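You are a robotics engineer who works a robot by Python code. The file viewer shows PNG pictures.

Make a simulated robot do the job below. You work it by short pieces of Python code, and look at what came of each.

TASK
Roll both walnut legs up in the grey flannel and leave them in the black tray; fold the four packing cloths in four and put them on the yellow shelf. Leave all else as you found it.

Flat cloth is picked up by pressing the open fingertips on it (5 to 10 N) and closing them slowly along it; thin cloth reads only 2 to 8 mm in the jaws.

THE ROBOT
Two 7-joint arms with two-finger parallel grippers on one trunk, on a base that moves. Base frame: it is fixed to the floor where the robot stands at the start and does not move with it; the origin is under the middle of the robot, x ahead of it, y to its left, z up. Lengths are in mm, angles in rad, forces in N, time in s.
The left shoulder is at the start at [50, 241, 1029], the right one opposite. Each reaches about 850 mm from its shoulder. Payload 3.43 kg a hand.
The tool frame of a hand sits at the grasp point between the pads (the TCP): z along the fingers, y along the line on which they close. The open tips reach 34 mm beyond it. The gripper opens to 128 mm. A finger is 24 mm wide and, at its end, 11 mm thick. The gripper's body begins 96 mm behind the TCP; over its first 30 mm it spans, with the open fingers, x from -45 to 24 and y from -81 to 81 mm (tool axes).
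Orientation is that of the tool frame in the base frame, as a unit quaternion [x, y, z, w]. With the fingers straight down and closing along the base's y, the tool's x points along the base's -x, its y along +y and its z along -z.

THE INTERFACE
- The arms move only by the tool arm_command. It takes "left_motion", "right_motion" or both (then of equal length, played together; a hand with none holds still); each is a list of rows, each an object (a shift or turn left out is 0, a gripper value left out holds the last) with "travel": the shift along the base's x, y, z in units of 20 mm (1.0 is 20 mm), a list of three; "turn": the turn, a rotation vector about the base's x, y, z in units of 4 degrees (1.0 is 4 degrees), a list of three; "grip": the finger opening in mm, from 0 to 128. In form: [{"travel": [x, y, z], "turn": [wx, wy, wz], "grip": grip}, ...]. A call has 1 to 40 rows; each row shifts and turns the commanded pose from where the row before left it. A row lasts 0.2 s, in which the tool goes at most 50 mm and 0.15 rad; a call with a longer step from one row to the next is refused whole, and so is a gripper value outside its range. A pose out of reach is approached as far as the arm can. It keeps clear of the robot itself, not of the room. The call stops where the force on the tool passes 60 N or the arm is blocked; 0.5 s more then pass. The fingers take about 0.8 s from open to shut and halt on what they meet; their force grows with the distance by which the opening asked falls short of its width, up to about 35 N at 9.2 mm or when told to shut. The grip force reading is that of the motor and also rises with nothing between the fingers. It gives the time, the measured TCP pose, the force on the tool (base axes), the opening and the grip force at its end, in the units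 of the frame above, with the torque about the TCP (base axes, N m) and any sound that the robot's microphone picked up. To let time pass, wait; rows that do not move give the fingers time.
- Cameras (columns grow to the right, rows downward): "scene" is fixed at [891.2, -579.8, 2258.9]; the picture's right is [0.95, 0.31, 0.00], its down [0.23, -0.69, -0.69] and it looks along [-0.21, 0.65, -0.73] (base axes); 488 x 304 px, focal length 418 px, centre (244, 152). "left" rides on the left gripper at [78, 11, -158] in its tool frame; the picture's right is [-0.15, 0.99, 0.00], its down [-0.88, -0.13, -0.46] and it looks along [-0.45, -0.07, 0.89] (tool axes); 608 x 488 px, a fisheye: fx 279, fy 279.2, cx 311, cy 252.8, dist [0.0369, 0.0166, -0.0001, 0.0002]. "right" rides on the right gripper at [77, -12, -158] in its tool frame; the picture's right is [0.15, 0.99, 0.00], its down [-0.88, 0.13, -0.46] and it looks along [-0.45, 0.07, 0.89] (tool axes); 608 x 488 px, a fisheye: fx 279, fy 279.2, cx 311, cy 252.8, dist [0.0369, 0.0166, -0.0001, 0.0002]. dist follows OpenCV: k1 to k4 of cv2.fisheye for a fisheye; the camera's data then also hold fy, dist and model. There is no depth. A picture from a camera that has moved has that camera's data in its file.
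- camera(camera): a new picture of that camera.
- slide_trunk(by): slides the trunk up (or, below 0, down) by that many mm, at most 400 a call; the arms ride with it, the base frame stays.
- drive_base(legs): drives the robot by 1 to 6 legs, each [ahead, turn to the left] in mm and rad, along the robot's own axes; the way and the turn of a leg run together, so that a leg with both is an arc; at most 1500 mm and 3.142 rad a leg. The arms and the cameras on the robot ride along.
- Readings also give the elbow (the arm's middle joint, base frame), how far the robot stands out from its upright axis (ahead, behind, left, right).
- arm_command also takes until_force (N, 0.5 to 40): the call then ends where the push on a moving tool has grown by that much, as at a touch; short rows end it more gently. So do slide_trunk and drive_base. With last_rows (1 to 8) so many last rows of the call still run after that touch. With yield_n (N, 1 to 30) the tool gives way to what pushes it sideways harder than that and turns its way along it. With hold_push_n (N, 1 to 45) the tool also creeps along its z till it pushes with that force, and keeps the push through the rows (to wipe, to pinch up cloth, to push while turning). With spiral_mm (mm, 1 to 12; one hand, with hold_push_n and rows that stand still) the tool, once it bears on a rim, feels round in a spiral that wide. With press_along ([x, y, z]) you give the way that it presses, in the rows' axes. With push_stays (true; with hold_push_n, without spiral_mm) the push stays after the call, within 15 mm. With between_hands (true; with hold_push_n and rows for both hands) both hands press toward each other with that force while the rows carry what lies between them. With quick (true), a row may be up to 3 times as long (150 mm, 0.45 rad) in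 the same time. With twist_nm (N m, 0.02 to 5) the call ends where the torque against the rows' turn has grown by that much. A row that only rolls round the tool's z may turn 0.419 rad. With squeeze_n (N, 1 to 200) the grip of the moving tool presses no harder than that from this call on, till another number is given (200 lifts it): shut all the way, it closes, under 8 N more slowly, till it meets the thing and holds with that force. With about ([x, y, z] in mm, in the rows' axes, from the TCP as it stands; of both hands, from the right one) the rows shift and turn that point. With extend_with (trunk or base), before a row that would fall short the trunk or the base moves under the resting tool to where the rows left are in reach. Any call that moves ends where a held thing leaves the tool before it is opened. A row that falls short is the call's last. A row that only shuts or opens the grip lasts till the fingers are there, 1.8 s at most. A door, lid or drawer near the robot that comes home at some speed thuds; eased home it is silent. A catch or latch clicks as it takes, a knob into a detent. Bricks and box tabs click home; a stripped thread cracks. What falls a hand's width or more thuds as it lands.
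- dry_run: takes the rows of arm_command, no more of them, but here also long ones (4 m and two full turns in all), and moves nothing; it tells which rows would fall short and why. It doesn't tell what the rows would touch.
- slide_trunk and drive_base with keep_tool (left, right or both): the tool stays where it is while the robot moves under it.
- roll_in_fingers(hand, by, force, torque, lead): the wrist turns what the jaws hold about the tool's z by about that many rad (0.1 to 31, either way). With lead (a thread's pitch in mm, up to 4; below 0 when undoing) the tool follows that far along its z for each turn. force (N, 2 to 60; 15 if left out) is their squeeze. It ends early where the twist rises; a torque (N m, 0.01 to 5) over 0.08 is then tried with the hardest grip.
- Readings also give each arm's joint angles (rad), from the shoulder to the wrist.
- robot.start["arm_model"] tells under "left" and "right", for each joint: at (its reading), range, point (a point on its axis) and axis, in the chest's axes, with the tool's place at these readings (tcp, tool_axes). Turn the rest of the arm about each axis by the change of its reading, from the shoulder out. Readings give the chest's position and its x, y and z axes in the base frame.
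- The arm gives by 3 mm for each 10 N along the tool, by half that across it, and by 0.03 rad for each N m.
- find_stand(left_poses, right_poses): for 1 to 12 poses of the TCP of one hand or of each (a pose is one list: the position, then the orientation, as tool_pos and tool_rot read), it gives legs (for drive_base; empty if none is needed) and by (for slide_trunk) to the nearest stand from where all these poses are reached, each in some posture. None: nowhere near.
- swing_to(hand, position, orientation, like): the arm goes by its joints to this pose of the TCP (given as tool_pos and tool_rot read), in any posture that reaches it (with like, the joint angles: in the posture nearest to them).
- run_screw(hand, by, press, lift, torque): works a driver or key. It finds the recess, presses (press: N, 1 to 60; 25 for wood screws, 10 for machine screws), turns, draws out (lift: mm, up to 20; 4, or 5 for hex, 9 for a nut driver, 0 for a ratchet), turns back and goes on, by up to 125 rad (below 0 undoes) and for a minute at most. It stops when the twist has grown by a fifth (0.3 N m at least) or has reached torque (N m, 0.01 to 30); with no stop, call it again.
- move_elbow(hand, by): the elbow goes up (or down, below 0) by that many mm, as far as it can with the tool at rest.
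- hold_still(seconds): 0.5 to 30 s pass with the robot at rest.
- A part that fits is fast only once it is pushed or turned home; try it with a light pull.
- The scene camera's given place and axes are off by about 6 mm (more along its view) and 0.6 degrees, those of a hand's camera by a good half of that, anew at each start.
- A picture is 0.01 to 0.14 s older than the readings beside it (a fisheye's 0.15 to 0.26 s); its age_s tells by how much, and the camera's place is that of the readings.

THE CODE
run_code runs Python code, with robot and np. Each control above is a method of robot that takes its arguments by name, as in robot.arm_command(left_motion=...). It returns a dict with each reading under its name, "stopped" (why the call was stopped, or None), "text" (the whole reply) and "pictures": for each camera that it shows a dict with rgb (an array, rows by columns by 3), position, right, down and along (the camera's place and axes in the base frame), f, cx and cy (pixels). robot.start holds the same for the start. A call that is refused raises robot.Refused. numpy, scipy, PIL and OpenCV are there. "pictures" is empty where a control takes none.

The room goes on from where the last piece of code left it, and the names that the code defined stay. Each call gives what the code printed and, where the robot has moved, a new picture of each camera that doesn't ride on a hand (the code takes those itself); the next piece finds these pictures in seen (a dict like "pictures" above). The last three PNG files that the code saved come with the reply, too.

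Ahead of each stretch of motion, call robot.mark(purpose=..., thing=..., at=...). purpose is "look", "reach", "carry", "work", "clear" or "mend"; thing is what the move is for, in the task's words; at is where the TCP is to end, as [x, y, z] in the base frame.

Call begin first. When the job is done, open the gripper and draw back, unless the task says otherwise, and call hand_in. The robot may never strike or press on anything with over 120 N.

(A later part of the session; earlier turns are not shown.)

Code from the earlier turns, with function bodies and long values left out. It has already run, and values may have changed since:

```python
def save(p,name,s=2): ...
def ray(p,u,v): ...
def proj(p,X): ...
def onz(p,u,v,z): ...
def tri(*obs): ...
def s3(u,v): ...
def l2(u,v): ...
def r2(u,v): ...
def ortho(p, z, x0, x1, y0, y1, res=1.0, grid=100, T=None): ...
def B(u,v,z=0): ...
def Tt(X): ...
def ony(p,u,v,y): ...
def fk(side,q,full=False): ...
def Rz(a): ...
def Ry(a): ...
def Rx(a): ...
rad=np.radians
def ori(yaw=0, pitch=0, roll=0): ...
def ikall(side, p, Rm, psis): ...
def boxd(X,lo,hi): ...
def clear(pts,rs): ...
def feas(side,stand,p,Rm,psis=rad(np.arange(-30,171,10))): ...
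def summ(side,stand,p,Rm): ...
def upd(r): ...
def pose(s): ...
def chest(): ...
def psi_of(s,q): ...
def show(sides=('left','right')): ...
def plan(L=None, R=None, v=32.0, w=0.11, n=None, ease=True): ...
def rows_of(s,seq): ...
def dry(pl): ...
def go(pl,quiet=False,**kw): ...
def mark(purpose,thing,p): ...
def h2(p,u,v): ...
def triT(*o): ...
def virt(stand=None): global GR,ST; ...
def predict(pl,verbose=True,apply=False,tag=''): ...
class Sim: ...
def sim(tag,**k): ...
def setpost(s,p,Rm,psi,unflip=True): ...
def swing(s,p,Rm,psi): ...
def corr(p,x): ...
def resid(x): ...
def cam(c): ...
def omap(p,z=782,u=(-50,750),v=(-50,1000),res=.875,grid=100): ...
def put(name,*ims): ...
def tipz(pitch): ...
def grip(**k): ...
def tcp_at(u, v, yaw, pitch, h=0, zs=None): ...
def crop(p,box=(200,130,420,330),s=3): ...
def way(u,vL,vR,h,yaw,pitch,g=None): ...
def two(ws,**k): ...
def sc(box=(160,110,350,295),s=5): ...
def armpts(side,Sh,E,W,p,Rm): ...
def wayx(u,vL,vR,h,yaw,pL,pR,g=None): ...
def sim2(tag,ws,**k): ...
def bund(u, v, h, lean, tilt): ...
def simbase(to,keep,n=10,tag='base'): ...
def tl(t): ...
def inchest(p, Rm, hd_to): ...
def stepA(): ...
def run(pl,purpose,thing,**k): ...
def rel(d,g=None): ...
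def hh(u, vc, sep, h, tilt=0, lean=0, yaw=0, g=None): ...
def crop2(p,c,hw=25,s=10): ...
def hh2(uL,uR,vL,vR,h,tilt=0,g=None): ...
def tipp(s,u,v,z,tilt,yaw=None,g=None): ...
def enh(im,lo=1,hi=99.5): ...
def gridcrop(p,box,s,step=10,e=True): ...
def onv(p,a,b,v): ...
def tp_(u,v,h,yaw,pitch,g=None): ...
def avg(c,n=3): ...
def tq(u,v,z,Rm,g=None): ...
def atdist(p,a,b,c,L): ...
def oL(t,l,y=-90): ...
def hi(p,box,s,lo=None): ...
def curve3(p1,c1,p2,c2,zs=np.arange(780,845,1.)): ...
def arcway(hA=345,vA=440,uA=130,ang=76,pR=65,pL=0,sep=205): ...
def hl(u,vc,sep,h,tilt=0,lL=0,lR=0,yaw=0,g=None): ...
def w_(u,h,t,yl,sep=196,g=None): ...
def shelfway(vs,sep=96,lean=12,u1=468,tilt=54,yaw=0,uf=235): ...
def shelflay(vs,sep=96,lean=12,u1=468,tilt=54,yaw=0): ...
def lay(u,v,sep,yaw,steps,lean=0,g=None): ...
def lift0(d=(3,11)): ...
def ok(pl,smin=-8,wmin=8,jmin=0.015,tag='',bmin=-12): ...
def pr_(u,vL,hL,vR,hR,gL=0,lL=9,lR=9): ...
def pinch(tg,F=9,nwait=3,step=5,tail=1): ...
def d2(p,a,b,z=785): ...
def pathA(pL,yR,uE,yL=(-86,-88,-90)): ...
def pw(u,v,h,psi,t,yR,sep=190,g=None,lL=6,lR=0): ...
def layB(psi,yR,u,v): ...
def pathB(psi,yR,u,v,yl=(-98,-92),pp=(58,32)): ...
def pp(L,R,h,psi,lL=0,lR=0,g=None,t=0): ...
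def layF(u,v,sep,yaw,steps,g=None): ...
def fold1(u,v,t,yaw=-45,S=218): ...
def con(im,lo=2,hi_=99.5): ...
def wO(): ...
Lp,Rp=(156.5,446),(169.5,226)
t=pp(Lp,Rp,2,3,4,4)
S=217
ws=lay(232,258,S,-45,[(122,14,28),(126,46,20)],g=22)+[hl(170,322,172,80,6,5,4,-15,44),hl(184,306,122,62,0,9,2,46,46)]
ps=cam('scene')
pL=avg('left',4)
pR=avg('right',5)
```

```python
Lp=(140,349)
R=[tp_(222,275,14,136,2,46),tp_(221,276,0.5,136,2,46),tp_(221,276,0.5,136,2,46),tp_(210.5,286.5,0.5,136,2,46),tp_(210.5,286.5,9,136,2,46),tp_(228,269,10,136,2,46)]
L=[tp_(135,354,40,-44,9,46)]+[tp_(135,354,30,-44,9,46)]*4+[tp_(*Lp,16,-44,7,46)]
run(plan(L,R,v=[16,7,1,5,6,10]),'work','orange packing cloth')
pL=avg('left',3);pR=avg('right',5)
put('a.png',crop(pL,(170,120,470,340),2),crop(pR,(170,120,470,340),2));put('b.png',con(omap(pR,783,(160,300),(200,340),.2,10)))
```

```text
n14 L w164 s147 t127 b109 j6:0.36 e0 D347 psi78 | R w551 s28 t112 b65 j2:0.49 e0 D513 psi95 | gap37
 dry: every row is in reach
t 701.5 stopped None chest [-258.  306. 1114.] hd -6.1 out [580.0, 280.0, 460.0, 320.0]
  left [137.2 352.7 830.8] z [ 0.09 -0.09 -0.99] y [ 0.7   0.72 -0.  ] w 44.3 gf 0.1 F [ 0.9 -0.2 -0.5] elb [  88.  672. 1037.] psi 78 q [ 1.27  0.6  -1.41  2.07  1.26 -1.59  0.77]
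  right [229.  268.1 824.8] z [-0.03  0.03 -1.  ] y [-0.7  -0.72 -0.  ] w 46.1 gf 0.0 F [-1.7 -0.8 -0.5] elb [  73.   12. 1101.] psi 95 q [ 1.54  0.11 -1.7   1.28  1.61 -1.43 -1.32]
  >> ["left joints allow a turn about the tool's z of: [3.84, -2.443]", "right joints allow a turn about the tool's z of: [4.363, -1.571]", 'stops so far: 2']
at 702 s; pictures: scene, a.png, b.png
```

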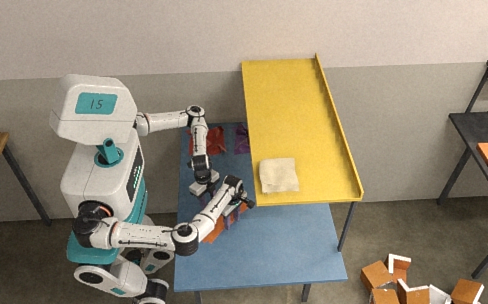

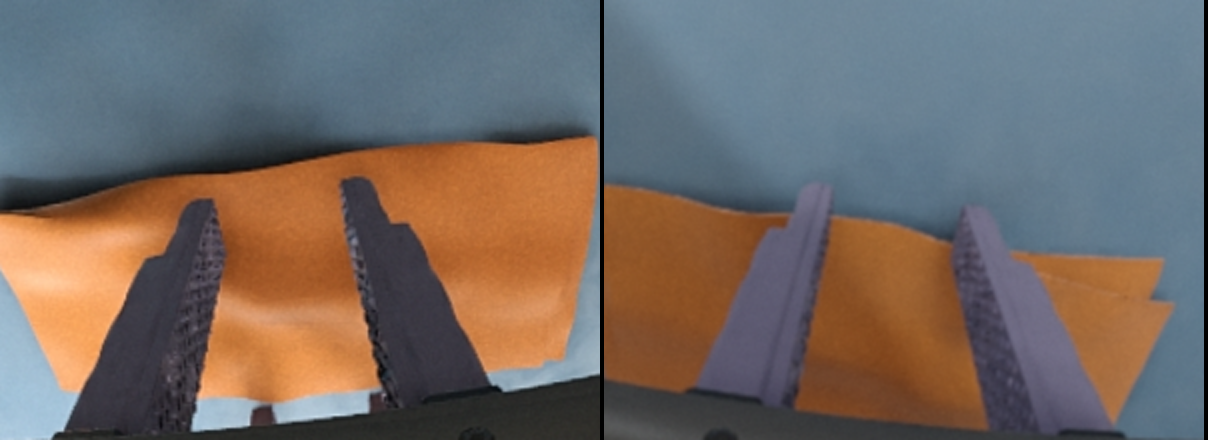

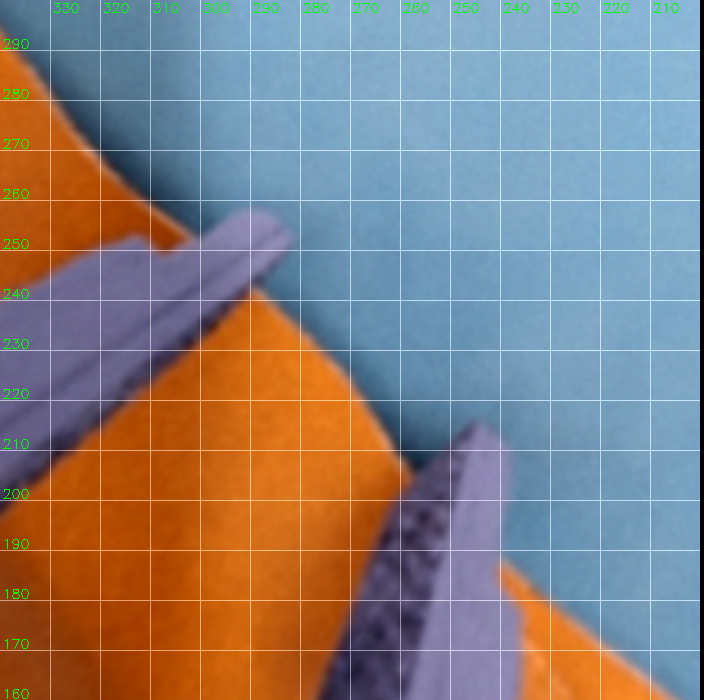

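```python
pR=avg('right',10);pL=avg('left',8)
put('a.png',crop(pR,(150,190,480,300),4));put('b.png',con(omap(pR,783,(100,340),(150,400),.25,25)));put('c.png',crop(pL,(180,260,470,345),4))
```

```text
at 702 s; pictures: a.png, b.png, c.png
```

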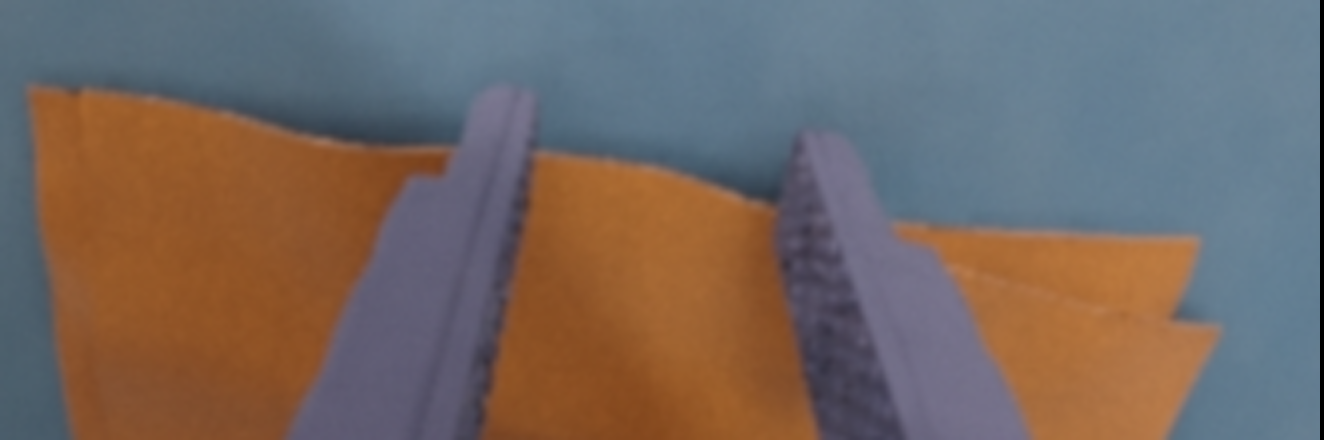

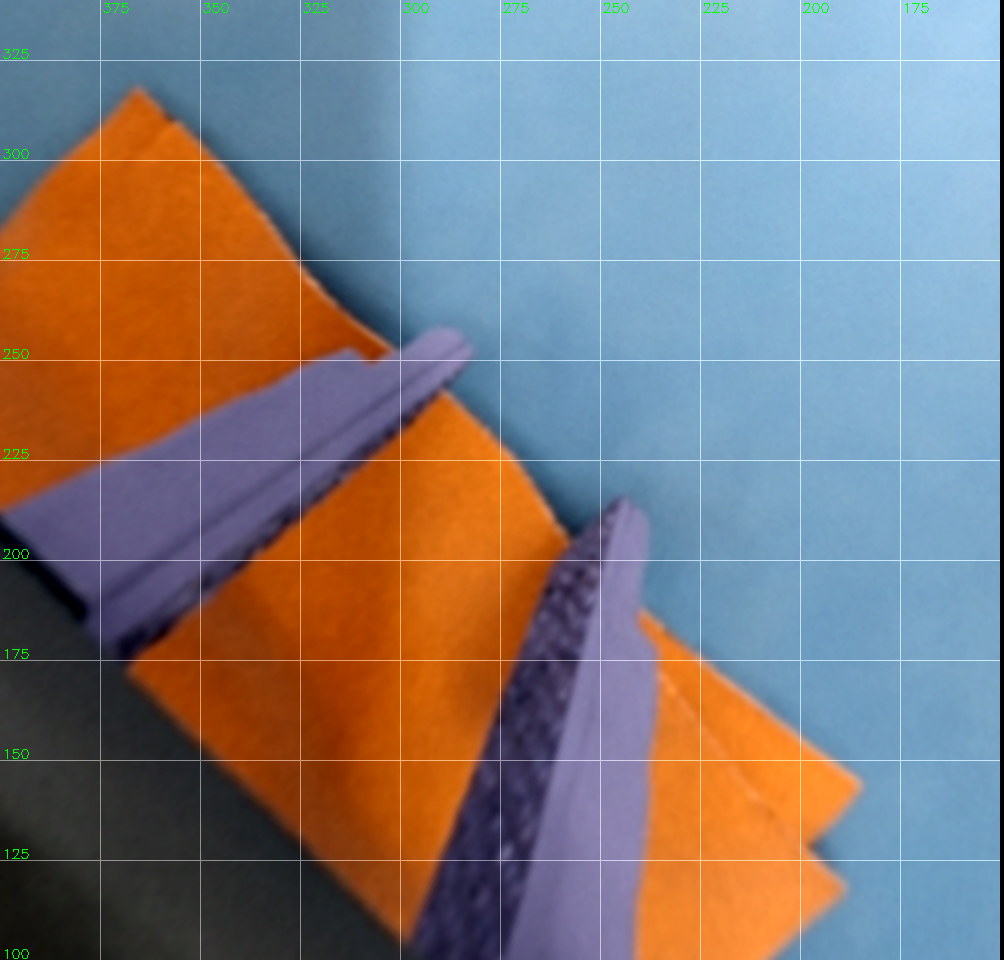

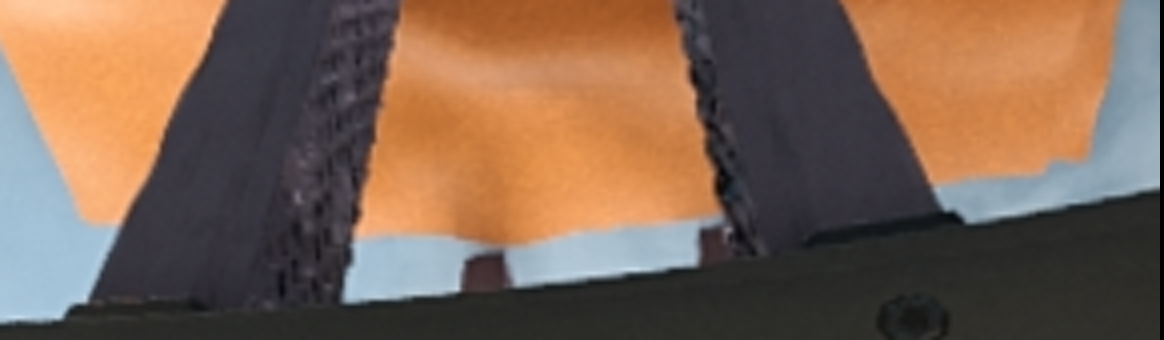

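```python
put('c.png',omap(pL,786,(60,220),(270,430),.25,25))
Rp=(211,284.5)
run(plan(R=[tp_(218,278,15,136,2,48),tp_(*Rp,11,136,2,48)],v=[10,8]),'reach','orange packing cloth',quiet=True)
pinch({'right':tp_(*Rp,3,136,2)[0]},F=10)
pR=avg('right',4);pL=cam('left')
put('a.png',crop(pL,(170,120,470,340),2),crop(pR,(170,120,470,340),2));put('b.png',con(omap(pR,783,(100,340),(150,400),.25,25)))
```

```text
n5 R w553 s52 t122 b65 j2:0.50 e0 D511 psi95 | gap26
 dry: every row is in reach
t 712.8 stopped None chest [-259.  306. 1114.] hd -6.1 out [570.0, 280.0, 460.0, 310.0]
  right [212.5 284.7 816.6] z [-0.02  0.02 -1.  ] y [-0.69 -0.72  0.  ] w 11.5 gf 35.6 F [ 0.2 -0.6  9.4] elb [  74.   20. 1098.] psi 95 q [ 1.53  0.09 -1.72  1.32  1.6  -1.4  -1.25]
  >> ["right joints allow a turn about the tool's z of: [4.189, -1.745]", 'stops so far: 2']
at 713 s; pictures: scene, c.png, a.png, b.png
```

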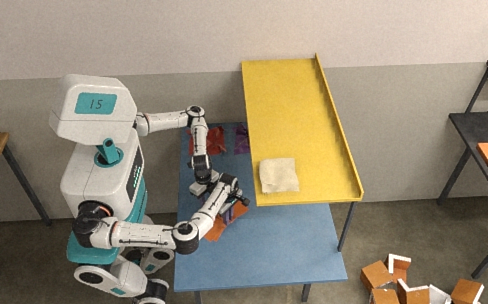

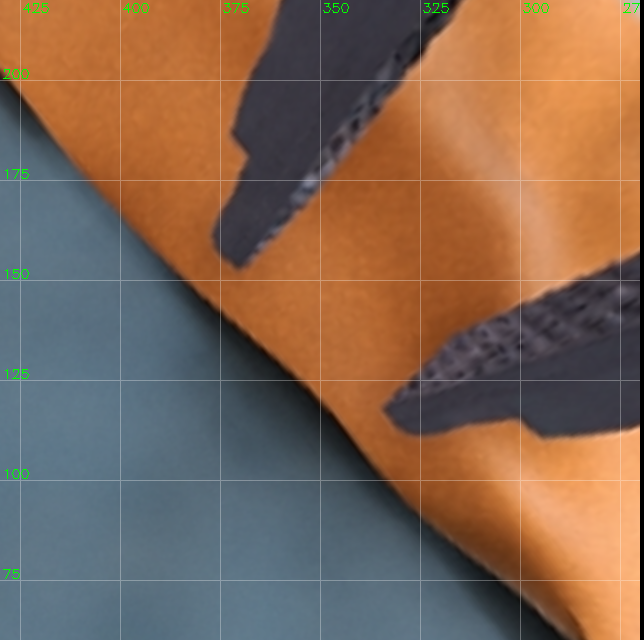

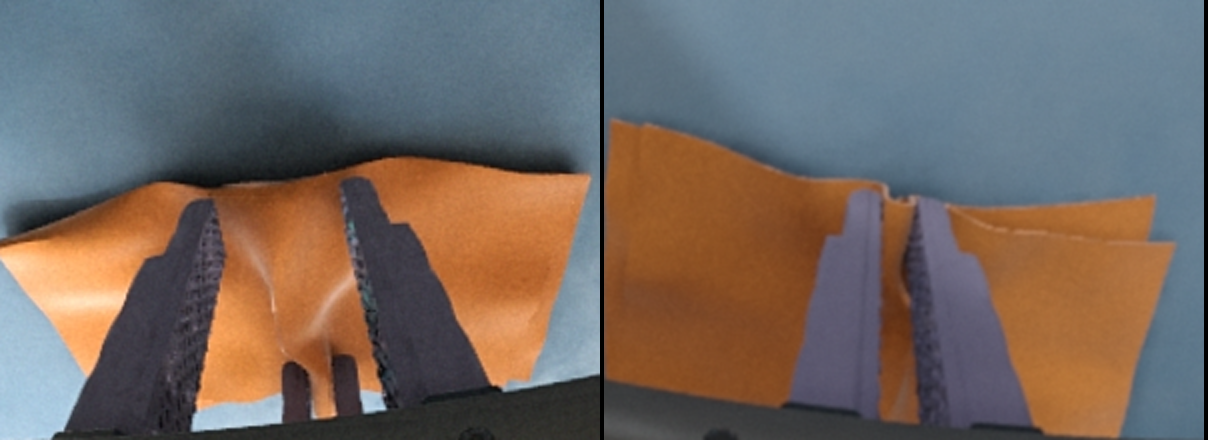

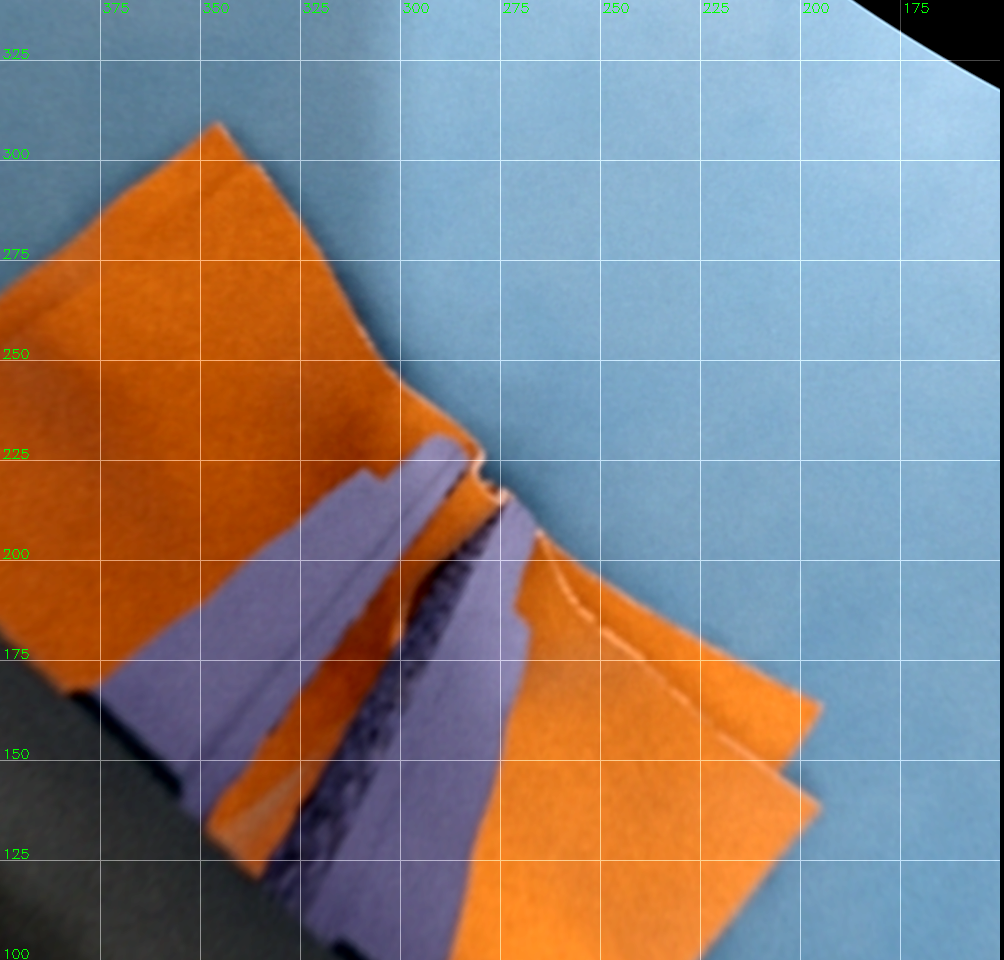

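```python
pL=avg('left',4)
put('c.png',omap(pL,787,(30,250),(230,460),.25,25))
```

```text
at 713 s; pictures: c.png
```

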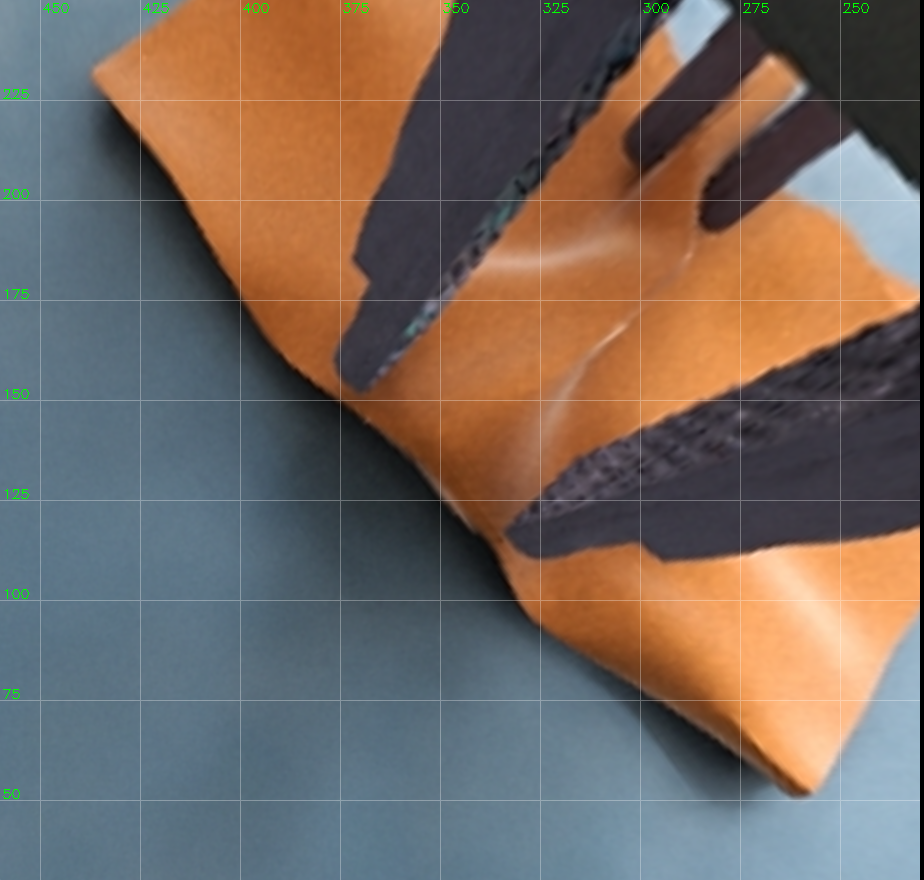

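```python
Lp=(140.5,348)
t=tp_(*Lp,3,-44,7)[0];mark('reach','orange packing cloth',t)
pinch({'left':t},F=10)
pL=cam('left');pR=cam('right')
put('a.png',crop(pL,(170,120,470,340),2),crop(pR,(170,120,470,340),2))
```

```text
t 718.2 stopped None chest [-259.  306. 1114.] hd -6.1 out [570.0, 280.0, 460.0, 310.0]
  left [137.8 350.4 816.8] z [ 0.09 -0.09 -0.99] y [ 0.7   0.72 -0.  ] w 2.2 gf 35.2 F [-1.2  0.7  9.4] elb [  87.  669. 1029.] psi 78 q [ 1.24  0.59 -1.42  2.05  1.23 -1.57  0.75]
  >> ["left joints allow a turn about the tool's z of: [2.618, -2.443]", 'stops so far: 2']
at 718 s; pictures: scene, a.png
```

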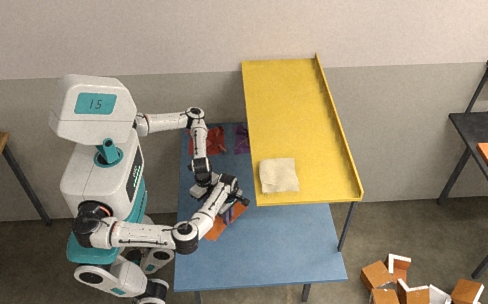

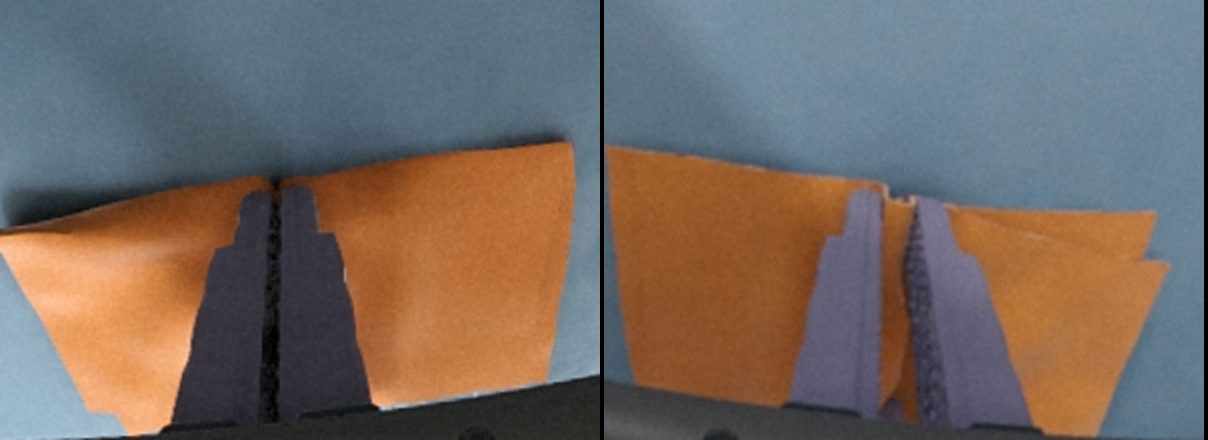

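```python
S2=94;c=(175.5,316.5)
ws=lift0()+[hl(c[0]-2,c[1],S2,45,0,9,5,47,0)]
pl=two(ws,v=[3,6,12])
with Sim():
    predict(pl,apply=True);virt((-258,306,-6.1,1232));predict(plan([(*pose('left'),0)],[(*pose('right'),0)]),tag='top')
run(pl,'work','orange packing cloth')
pL=cam('left');pR=cam('right')
put('a.png',crop(pL,(170,120,470,340),2),crop(pR,(170,120,470,340),2))
```

```text
n7 L w171 s150 t114 b112 j6:0.38 e0 D351 psi78 | R w552 s38 t114 b65 j2:0.49 e0 D506 psi94 | gap23
 top      n2 L w171 s110 t274 b112 j6:0.38 e0 D335 psi78 | R w557 s-7 t274 b68 j2:0.52 e0 D505 psi94 | gap37
          n7 L w171 s150 t114 b112 j6:0.38 e0 D351 psi78 | R w552 s38 t114 b65 j2:0.49 e0 D506 psi94 | gap23
 dry: every row is in reach
t 720.1 stopped None chest [-258.  306. 1114.] hd -6.1 out [570.0, 280.0, 460.0, 320.0]
  left [135.3 352.5 854.8] z [ 0.11 -0.1  -0.99] y [0.68 0.74 0.  ] w 2.2 gf 34.7 F [ 2.5 -1.3 -0.4] elb [  89.  673. 1044.] psi 77 q [ 1.29  0.61 -1.36  2.11  1.28 -1.62  0.82]
  right [209.8 282.  854.6] z [-0.07  0.06 -1.  ] y [-0.68 -0.73  0.  ] w 11.2 gf 34.4 F [ 1.1 -1.1 -1.4] elb [  73.   11. 1111.] psi 93 q [ 1.57  0.12 -1.65  1.32  1.68 -1.48 -1.3 ]
  >> ["left joints allow a turn about the tool's z of: [3.84, -2.269]", "right joints allow a turn about the tool's z of: [4.363, -1.571]", 'stops so far: 2']
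at 720 s; pictures: scene, a.png
```

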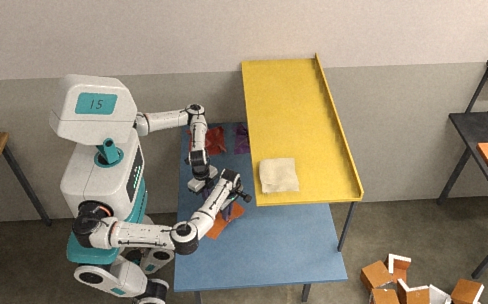

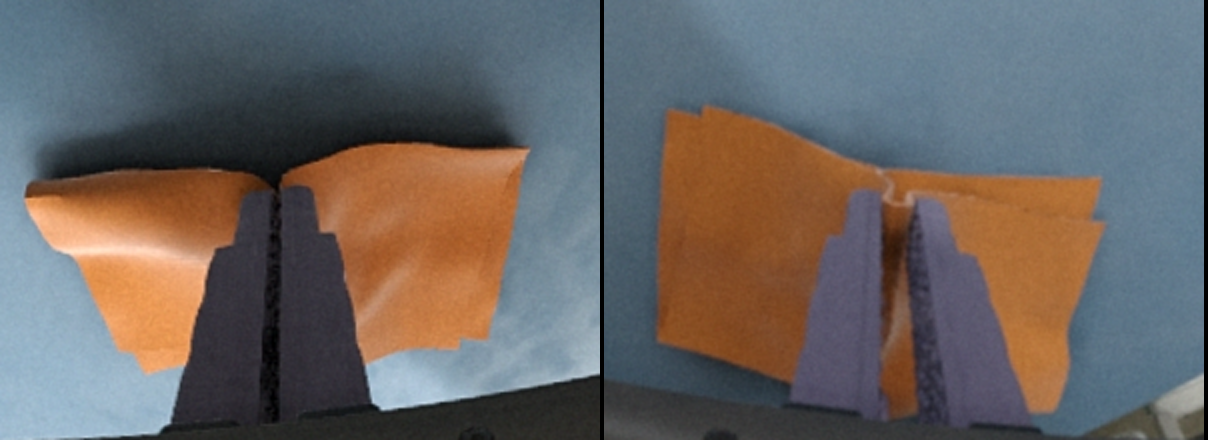

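```python
pR=avg('right',10);ps=avg('scene',8);pL=avg('left',6)
put('a.png',crop(pR,(250,170,390,290),8));put('b.png',crop(ps,(190,190,260,250),14));put('c.png',omap(pR,783,(100,340),(150,400),.25,25))
```

```text
at 721 s; pictures: a.png, b.png, c.png
```

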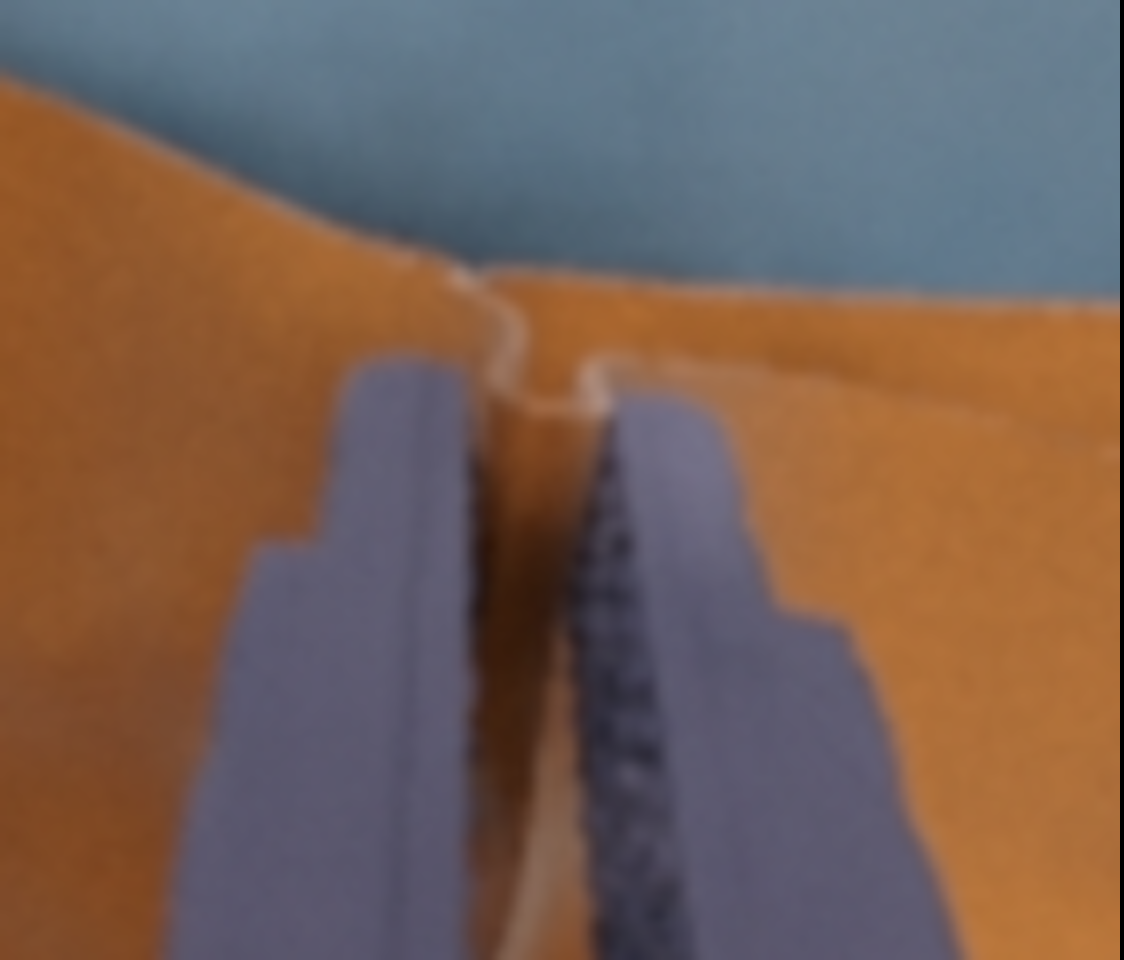

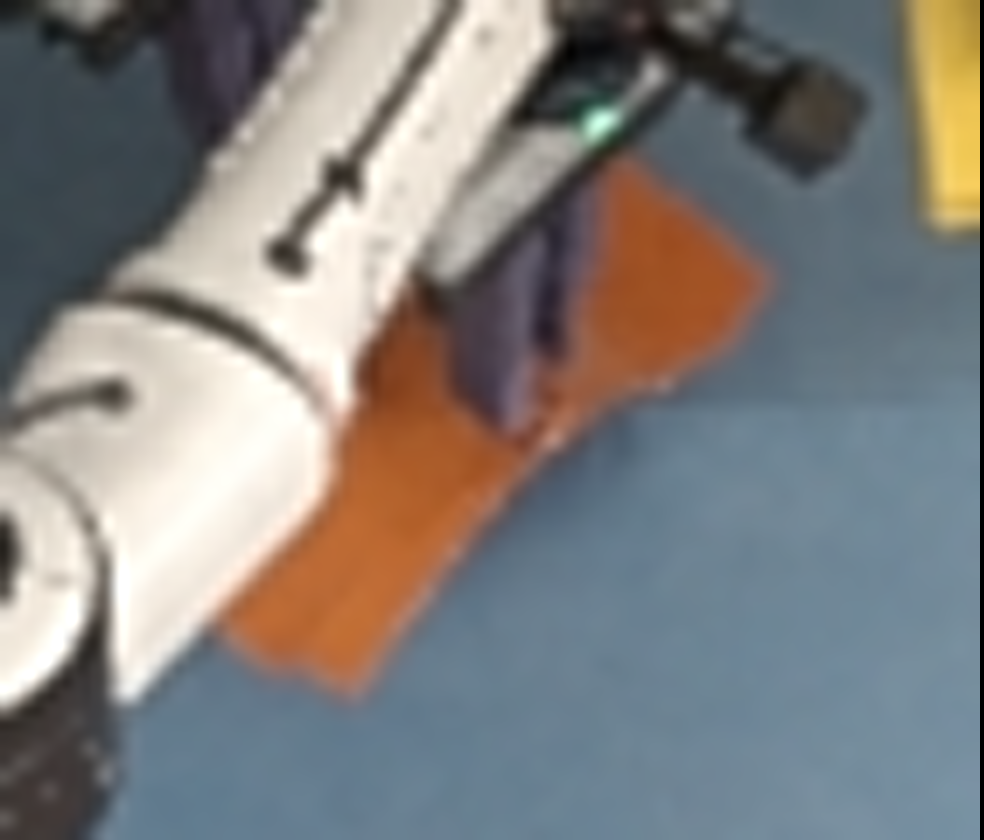

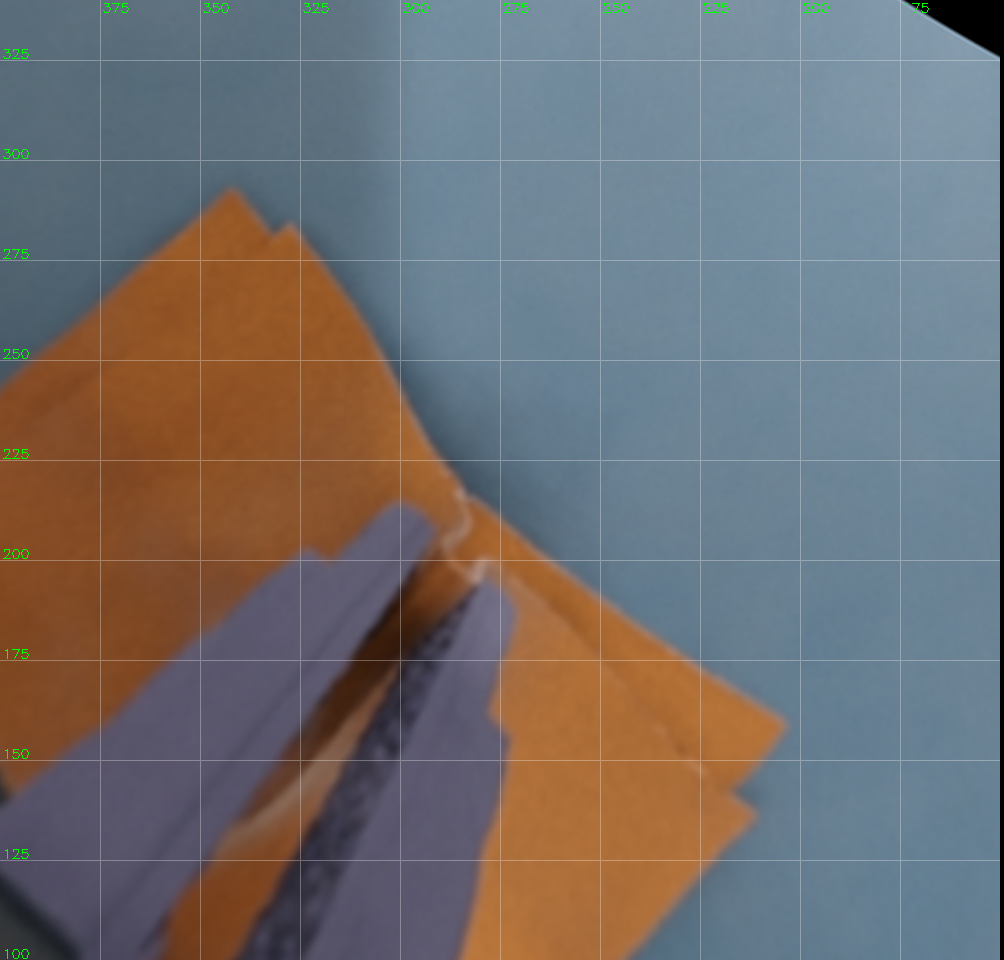

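```python
ws=[hl(168,316,S2,95,0,9,6,46,0)]
pl=two(ws,v=[12])
with Sim():
    predict(pl,apply=True);virt((-258,306,-6.1,1232));predict(plan([(*pose('left'),0)],[(*pose('right'),0)]),tag='top')
run(pl,'work','orange packing cloth')
pL=cam('left');pR=avg('right',4);ps=avg('scene',4)
put('a.png',crop(pL,(170,120,470,340),2),crop(pR,(170,120,470,340),2));put('b.png',crop(ps,(190,180,260,250),12))
```

```text
n7 L w172 s148 t155 b107 j6:0.30 e0 D334 psi77 | R w558 s30 t155 b69 j6:0.45 e0 D505 psi93 | gap37
 top      n2 L w175 s107 t324 b107 j6:0.30 e0 D331 psi77 | R w561 s7 t325 b71 j6:0.45 e0 D500 psi93 | gap40
          n7 L w172 s148 t155 b107 j6:0.30 e0 D334 psi77 | R w558 s30 t155 b69 j6:0.45 e0 D505 psi93 | gap37
 dry: every row is in reach
t 722.2 stopped None chest [-258.  306. 1113.] hd -6.1 out [570.0, 280.0, 460.0, 320.0]
  left [130.  352.7 909.8] z [ 0.11 -0.11 -0.99] y [ 0.7   0.72 -0.  ] w 2.2 gf 34.7 F [ 0.6 -1.4 -1.8] elb [  95.  670. 1070.] psi 77 q [ 1.39  0.6  -1.27  2.13  1.43 -1.71  0.82]
  right [203.9 280.4 909.4] z [-0.07  0.07 -0.99] y [-0.69 -0.72  0.  ] w 11.2 gf 34.7 F [ 0.4  0.5 -2.2] elb [  71.    4. 1140.] psi 94 q [ 1.66  0.14 -1.59  1.36  1.76 -1.55 -1.26]
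  >> ["left joints allow a turn about the tool's z of: [3.84, -2.269]", "right joints allow a turn about the tool's z of: [4.363, -1.745]", 'stops so far: 2']
at 722 s; pictures: scene, a.png, b.png
```

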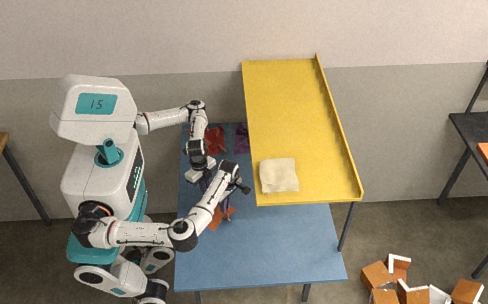

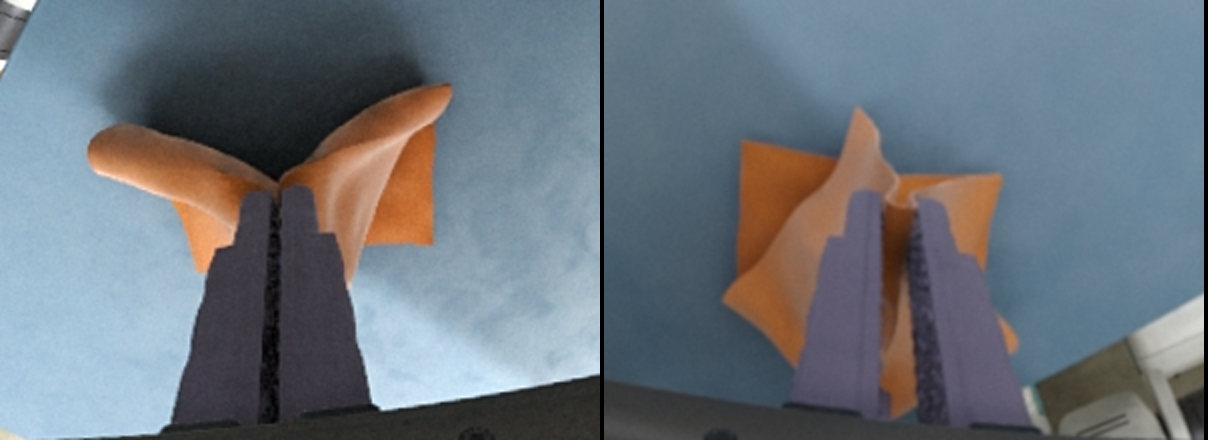

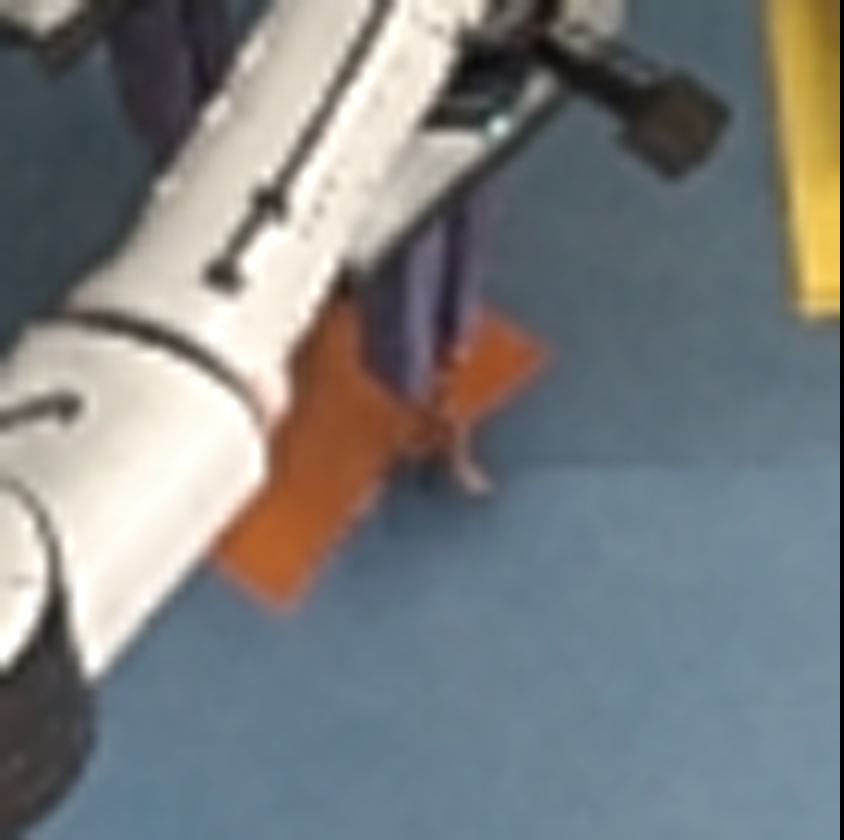

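```python
pR=avg('right',10);ps=avg('scene',12);pL=avg('left',8)
put('a.png',gridcrop(pR,(220,160,400,330),6,e=False));put('b.png',gridcrop(ps,(200,195,245,240),22,5,e=False));put('c.png',gridcrop(pL,(200,150,410,290),5,e=False))
print(Tt(onz(pR,239,190.5,782)),Tt(onz(pR,368.5,207.5,782)),Tt(pR['position']),Tt(pL['position']))
```

```text
[249.00354417 349.05918987 782.        ] [151.34517693 246.51091595 782.        ] [ 283.02226548  225.1775306  1060.9614153 ] [  67.36169262  430.60646539 1053.83491808]
at 723 s; pictures: a.png, b.png, c.png
```

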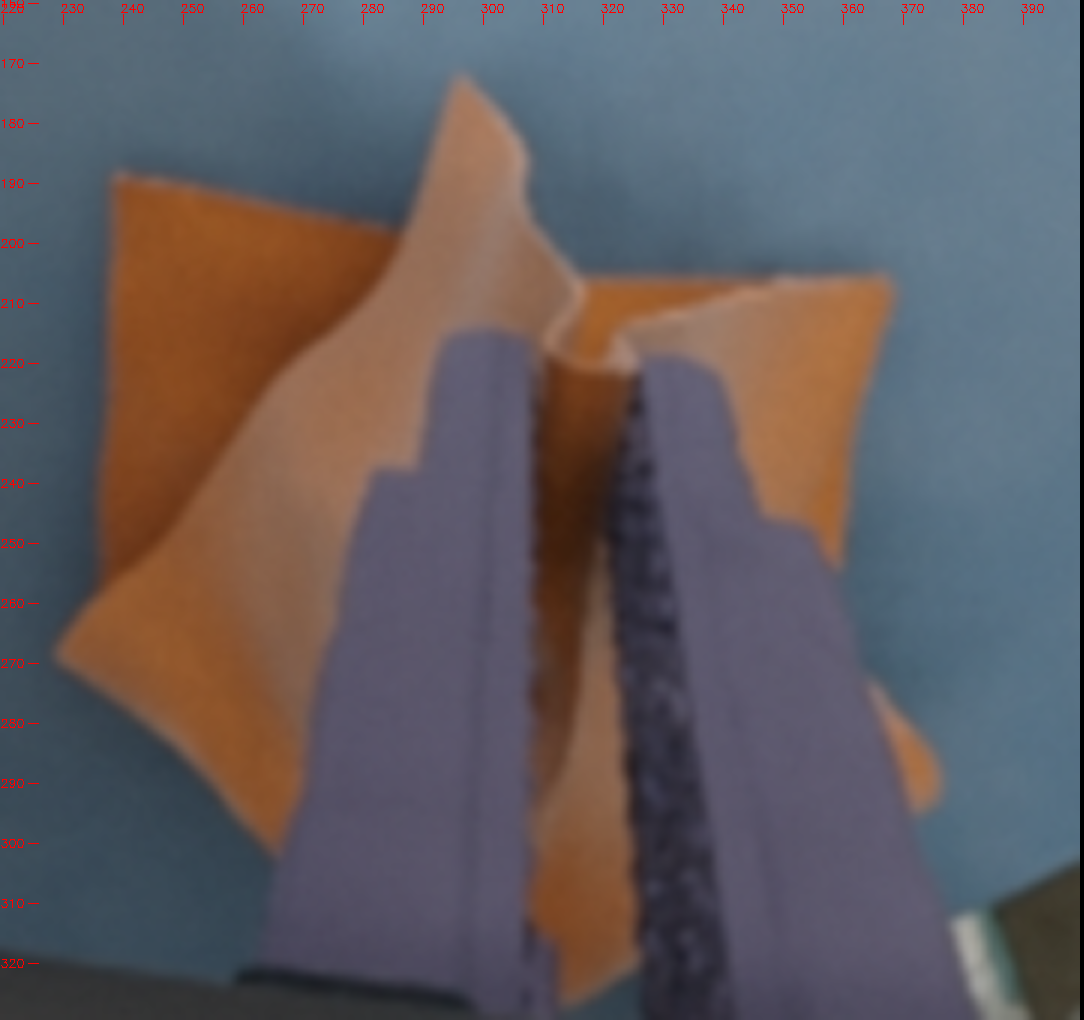

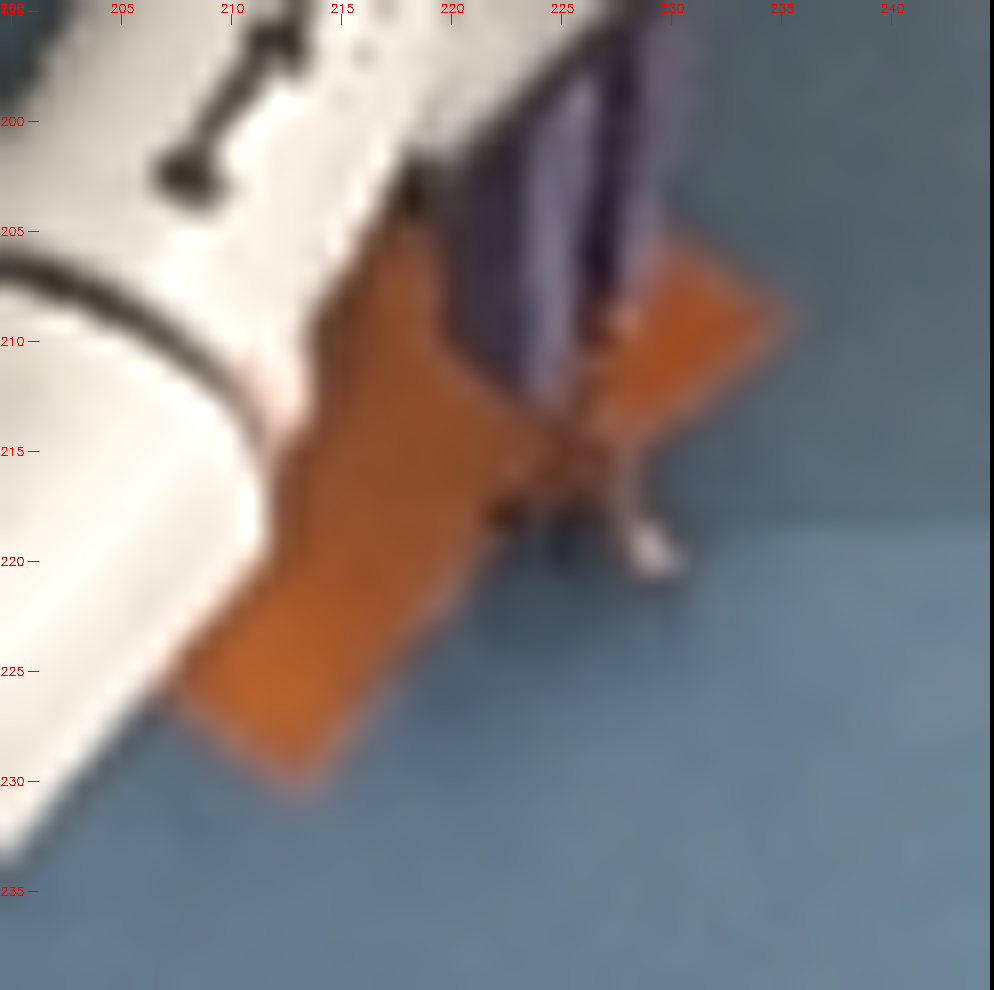

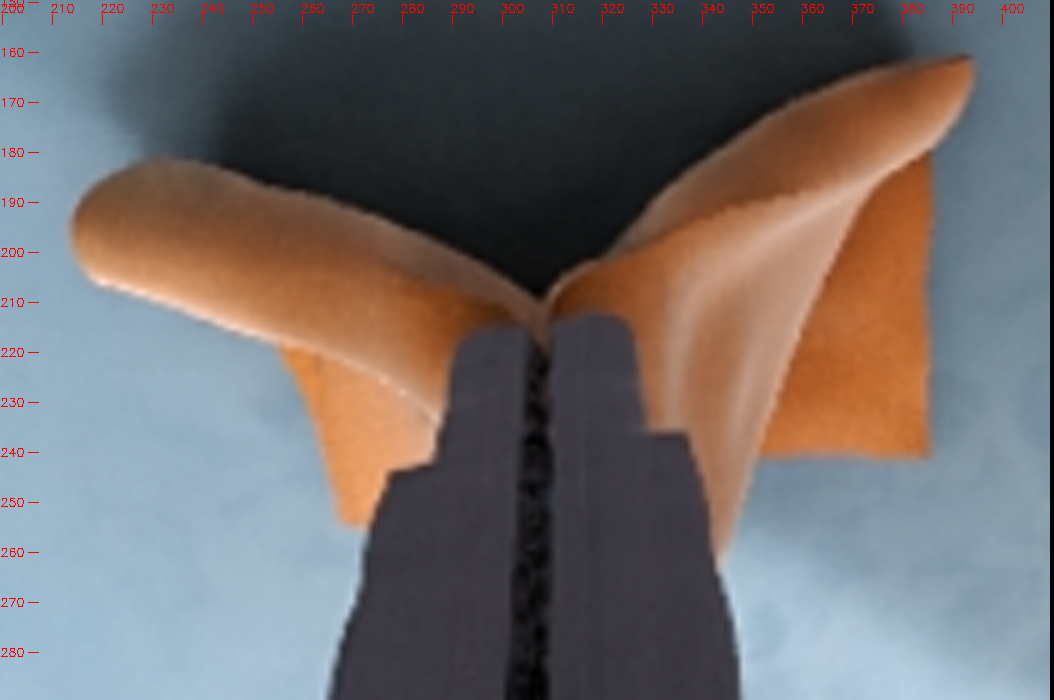

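```python
print('far low corner',triT((pR,239,189),(pL,385,241.5)),triT((pR,239,189),(ps,235.3,208.7)))
print('near corner',triT((pR,368,206),(ps,213,230.7)),triT((pR,368,206),(pL,268,254)))
print('top far corner',triT((pR,296,172),(ps,229.8,220.2)))
print('crease far end',triT((pR,229,268),(pL,393,161)),'near end',triT((pR,375,291),(pL,215,197)))
hem=[(x,np.interp(x,[239,286,316,368],[189,198.5,205.5,206])) for x in np.arange(239,369,2.)]
for sp in((231.5,212),(228.5,214.3),(222,218),(219.5,222.5),(216,227)):
    r=[(triT((pR,*h),(ps,*sp)),h) for h in hem];b=min(r,key=lambda a:np.max(a[0][1]));print(sp,b)
hemL=[(352,241),(368,241)]
for sp in hemL:
    r=[(triT((pR,*h),(pL,*sp)),h) for h in hem];b=min(r,key=lambda a:np.max(a[0][1]));print('L',sp,b)
```

```text
far low corner (array([250.1, 345.5, 785.9]), [1.0, 1.0]) (array([249.4, 347.8, 783.9]), [1.2, 1.2])
near corner (array([150.5, 247. , 778.7]), [1.2, 1.2]) (array([151.1, 245.3, 779.9]), [1.5, 1.5])
top far corner (array([225.3, 288.7, 784.2]), [4.0, 4.0])
crease far end (array([184.4, 421.3, 792.9]), [1.5, 1.5]) near end (array([ 62.5, 290.7, 807. ]), [1.1, 1.1])
(231.5, 212) ((array([230.7, 320.5, 800.9]), [0.1, 0.1]), (np.float64(267.0), np.float64(194.6595744680851)))
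(228.5, 214.3) ((array([217.6, 307.5, 803.9]), [0.0, 0.0]), (np.float64(285.0), np.float64(198.29787234042553)))
(222, 218) ((array([191.5, 287.4, 806. ]), [2.5, 2.5]), (np.float64(317.0), np.float64(205.5096153846154)))
(219.5, 222.5) ((array([178. , 296.5, 762.9]), [0.7, 0.7]), (np.float64(317.0), np.float64(205.5096153846154)))
(216, 227) ((array([160.7, 308.2, 712.9]), [0.4, 0.4]), (np.float64(317.0), np.float64(205.5096153846154)))
L (352, 241) ((array([218.8, 320.1, 782.5]), [0.0, 0.0]), (np.float64(277.0), np.float64(196.68085106382978)))
L (368, 241) ((array([233.6, 332.3, 783.9]), [0.3, 0.3]), (np.float64(259.0), np.float64(193.04255319148936)))
at 723 s; pictures: none, as the robot has not moved
```

```python
n_=np.array([np.cos(rad(-44)),np.sin(rad(-44))])   # outward, toward the hem
Lp=np.array([134.2,348.6])
def rarc(hL,ang,r=94,g=0,lean0=6):
    p=Lp+n_*r*np.cos(rad(ang));return tp_(*p,hL-r*np.sin(rad(ang)),136,lean0+ang,g)
run(plan([tp_(*Lp,90,-44,3,0),tp_(*Lp,86,-44,0,0)],[rarc(90,10),rarc(86,20)],v=10),'mend','orange packing cloth')
pR=avg('right',6);ps=avg('scene',8);pL=avg('left',4)
put('a.png',gridcrop(pR,(200,130,420,330),5,e=False));put('b.png',gridcrop(ps,(195,190,250,240),18,5,e=False));put('c.png',gridcrop(pL,(190,140,420,290),4,e=False))
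```

```text
n6 L w179 s119 t197 b110 j6:0.21 e0 D372 psi77 | R w564 s2 t154 b72 j6:0.46 e0 D538 psi85 | gap42
 dry: every row is in reach
t 724.2 stopped None chest [-258.  306. 1114.] hd -6.1 out [610.0, 280.0, 440.0, 340.0]
  left [134.5 348.  900.7] z [-0. -0. -1.] y [ 0.69  0.72 -0.  ] w 2.2 gf 35.5 F [ 1.3 -0.3 -1.7] elb [ 109.  644. 1086.] psi 81 q [ 1.46  0.51 -1.37  1.96  1.54 -1.74  0.78]
  right [208.4 276.8 865.7] z [-0.32  0.31 -0.9 ] y [-0.7  -0.72 -0.  ] w 11.2 gf 34.8 F [1.2 0.5 0.4] elb [  68.   -5. 1082.] psi 85 q [ 1.46  0.17 -1.51  1.12  1.91 -1.55 -1.54]
  >> ["left joints allow a turn about the tool's z of: [3.665, -2.269]", "right joints allow a turn about the tool's z of: [4.887, -1.396]", 'stops so far: 2']
at 724 s; pictures: scene, a.png, b.png, c.png
```

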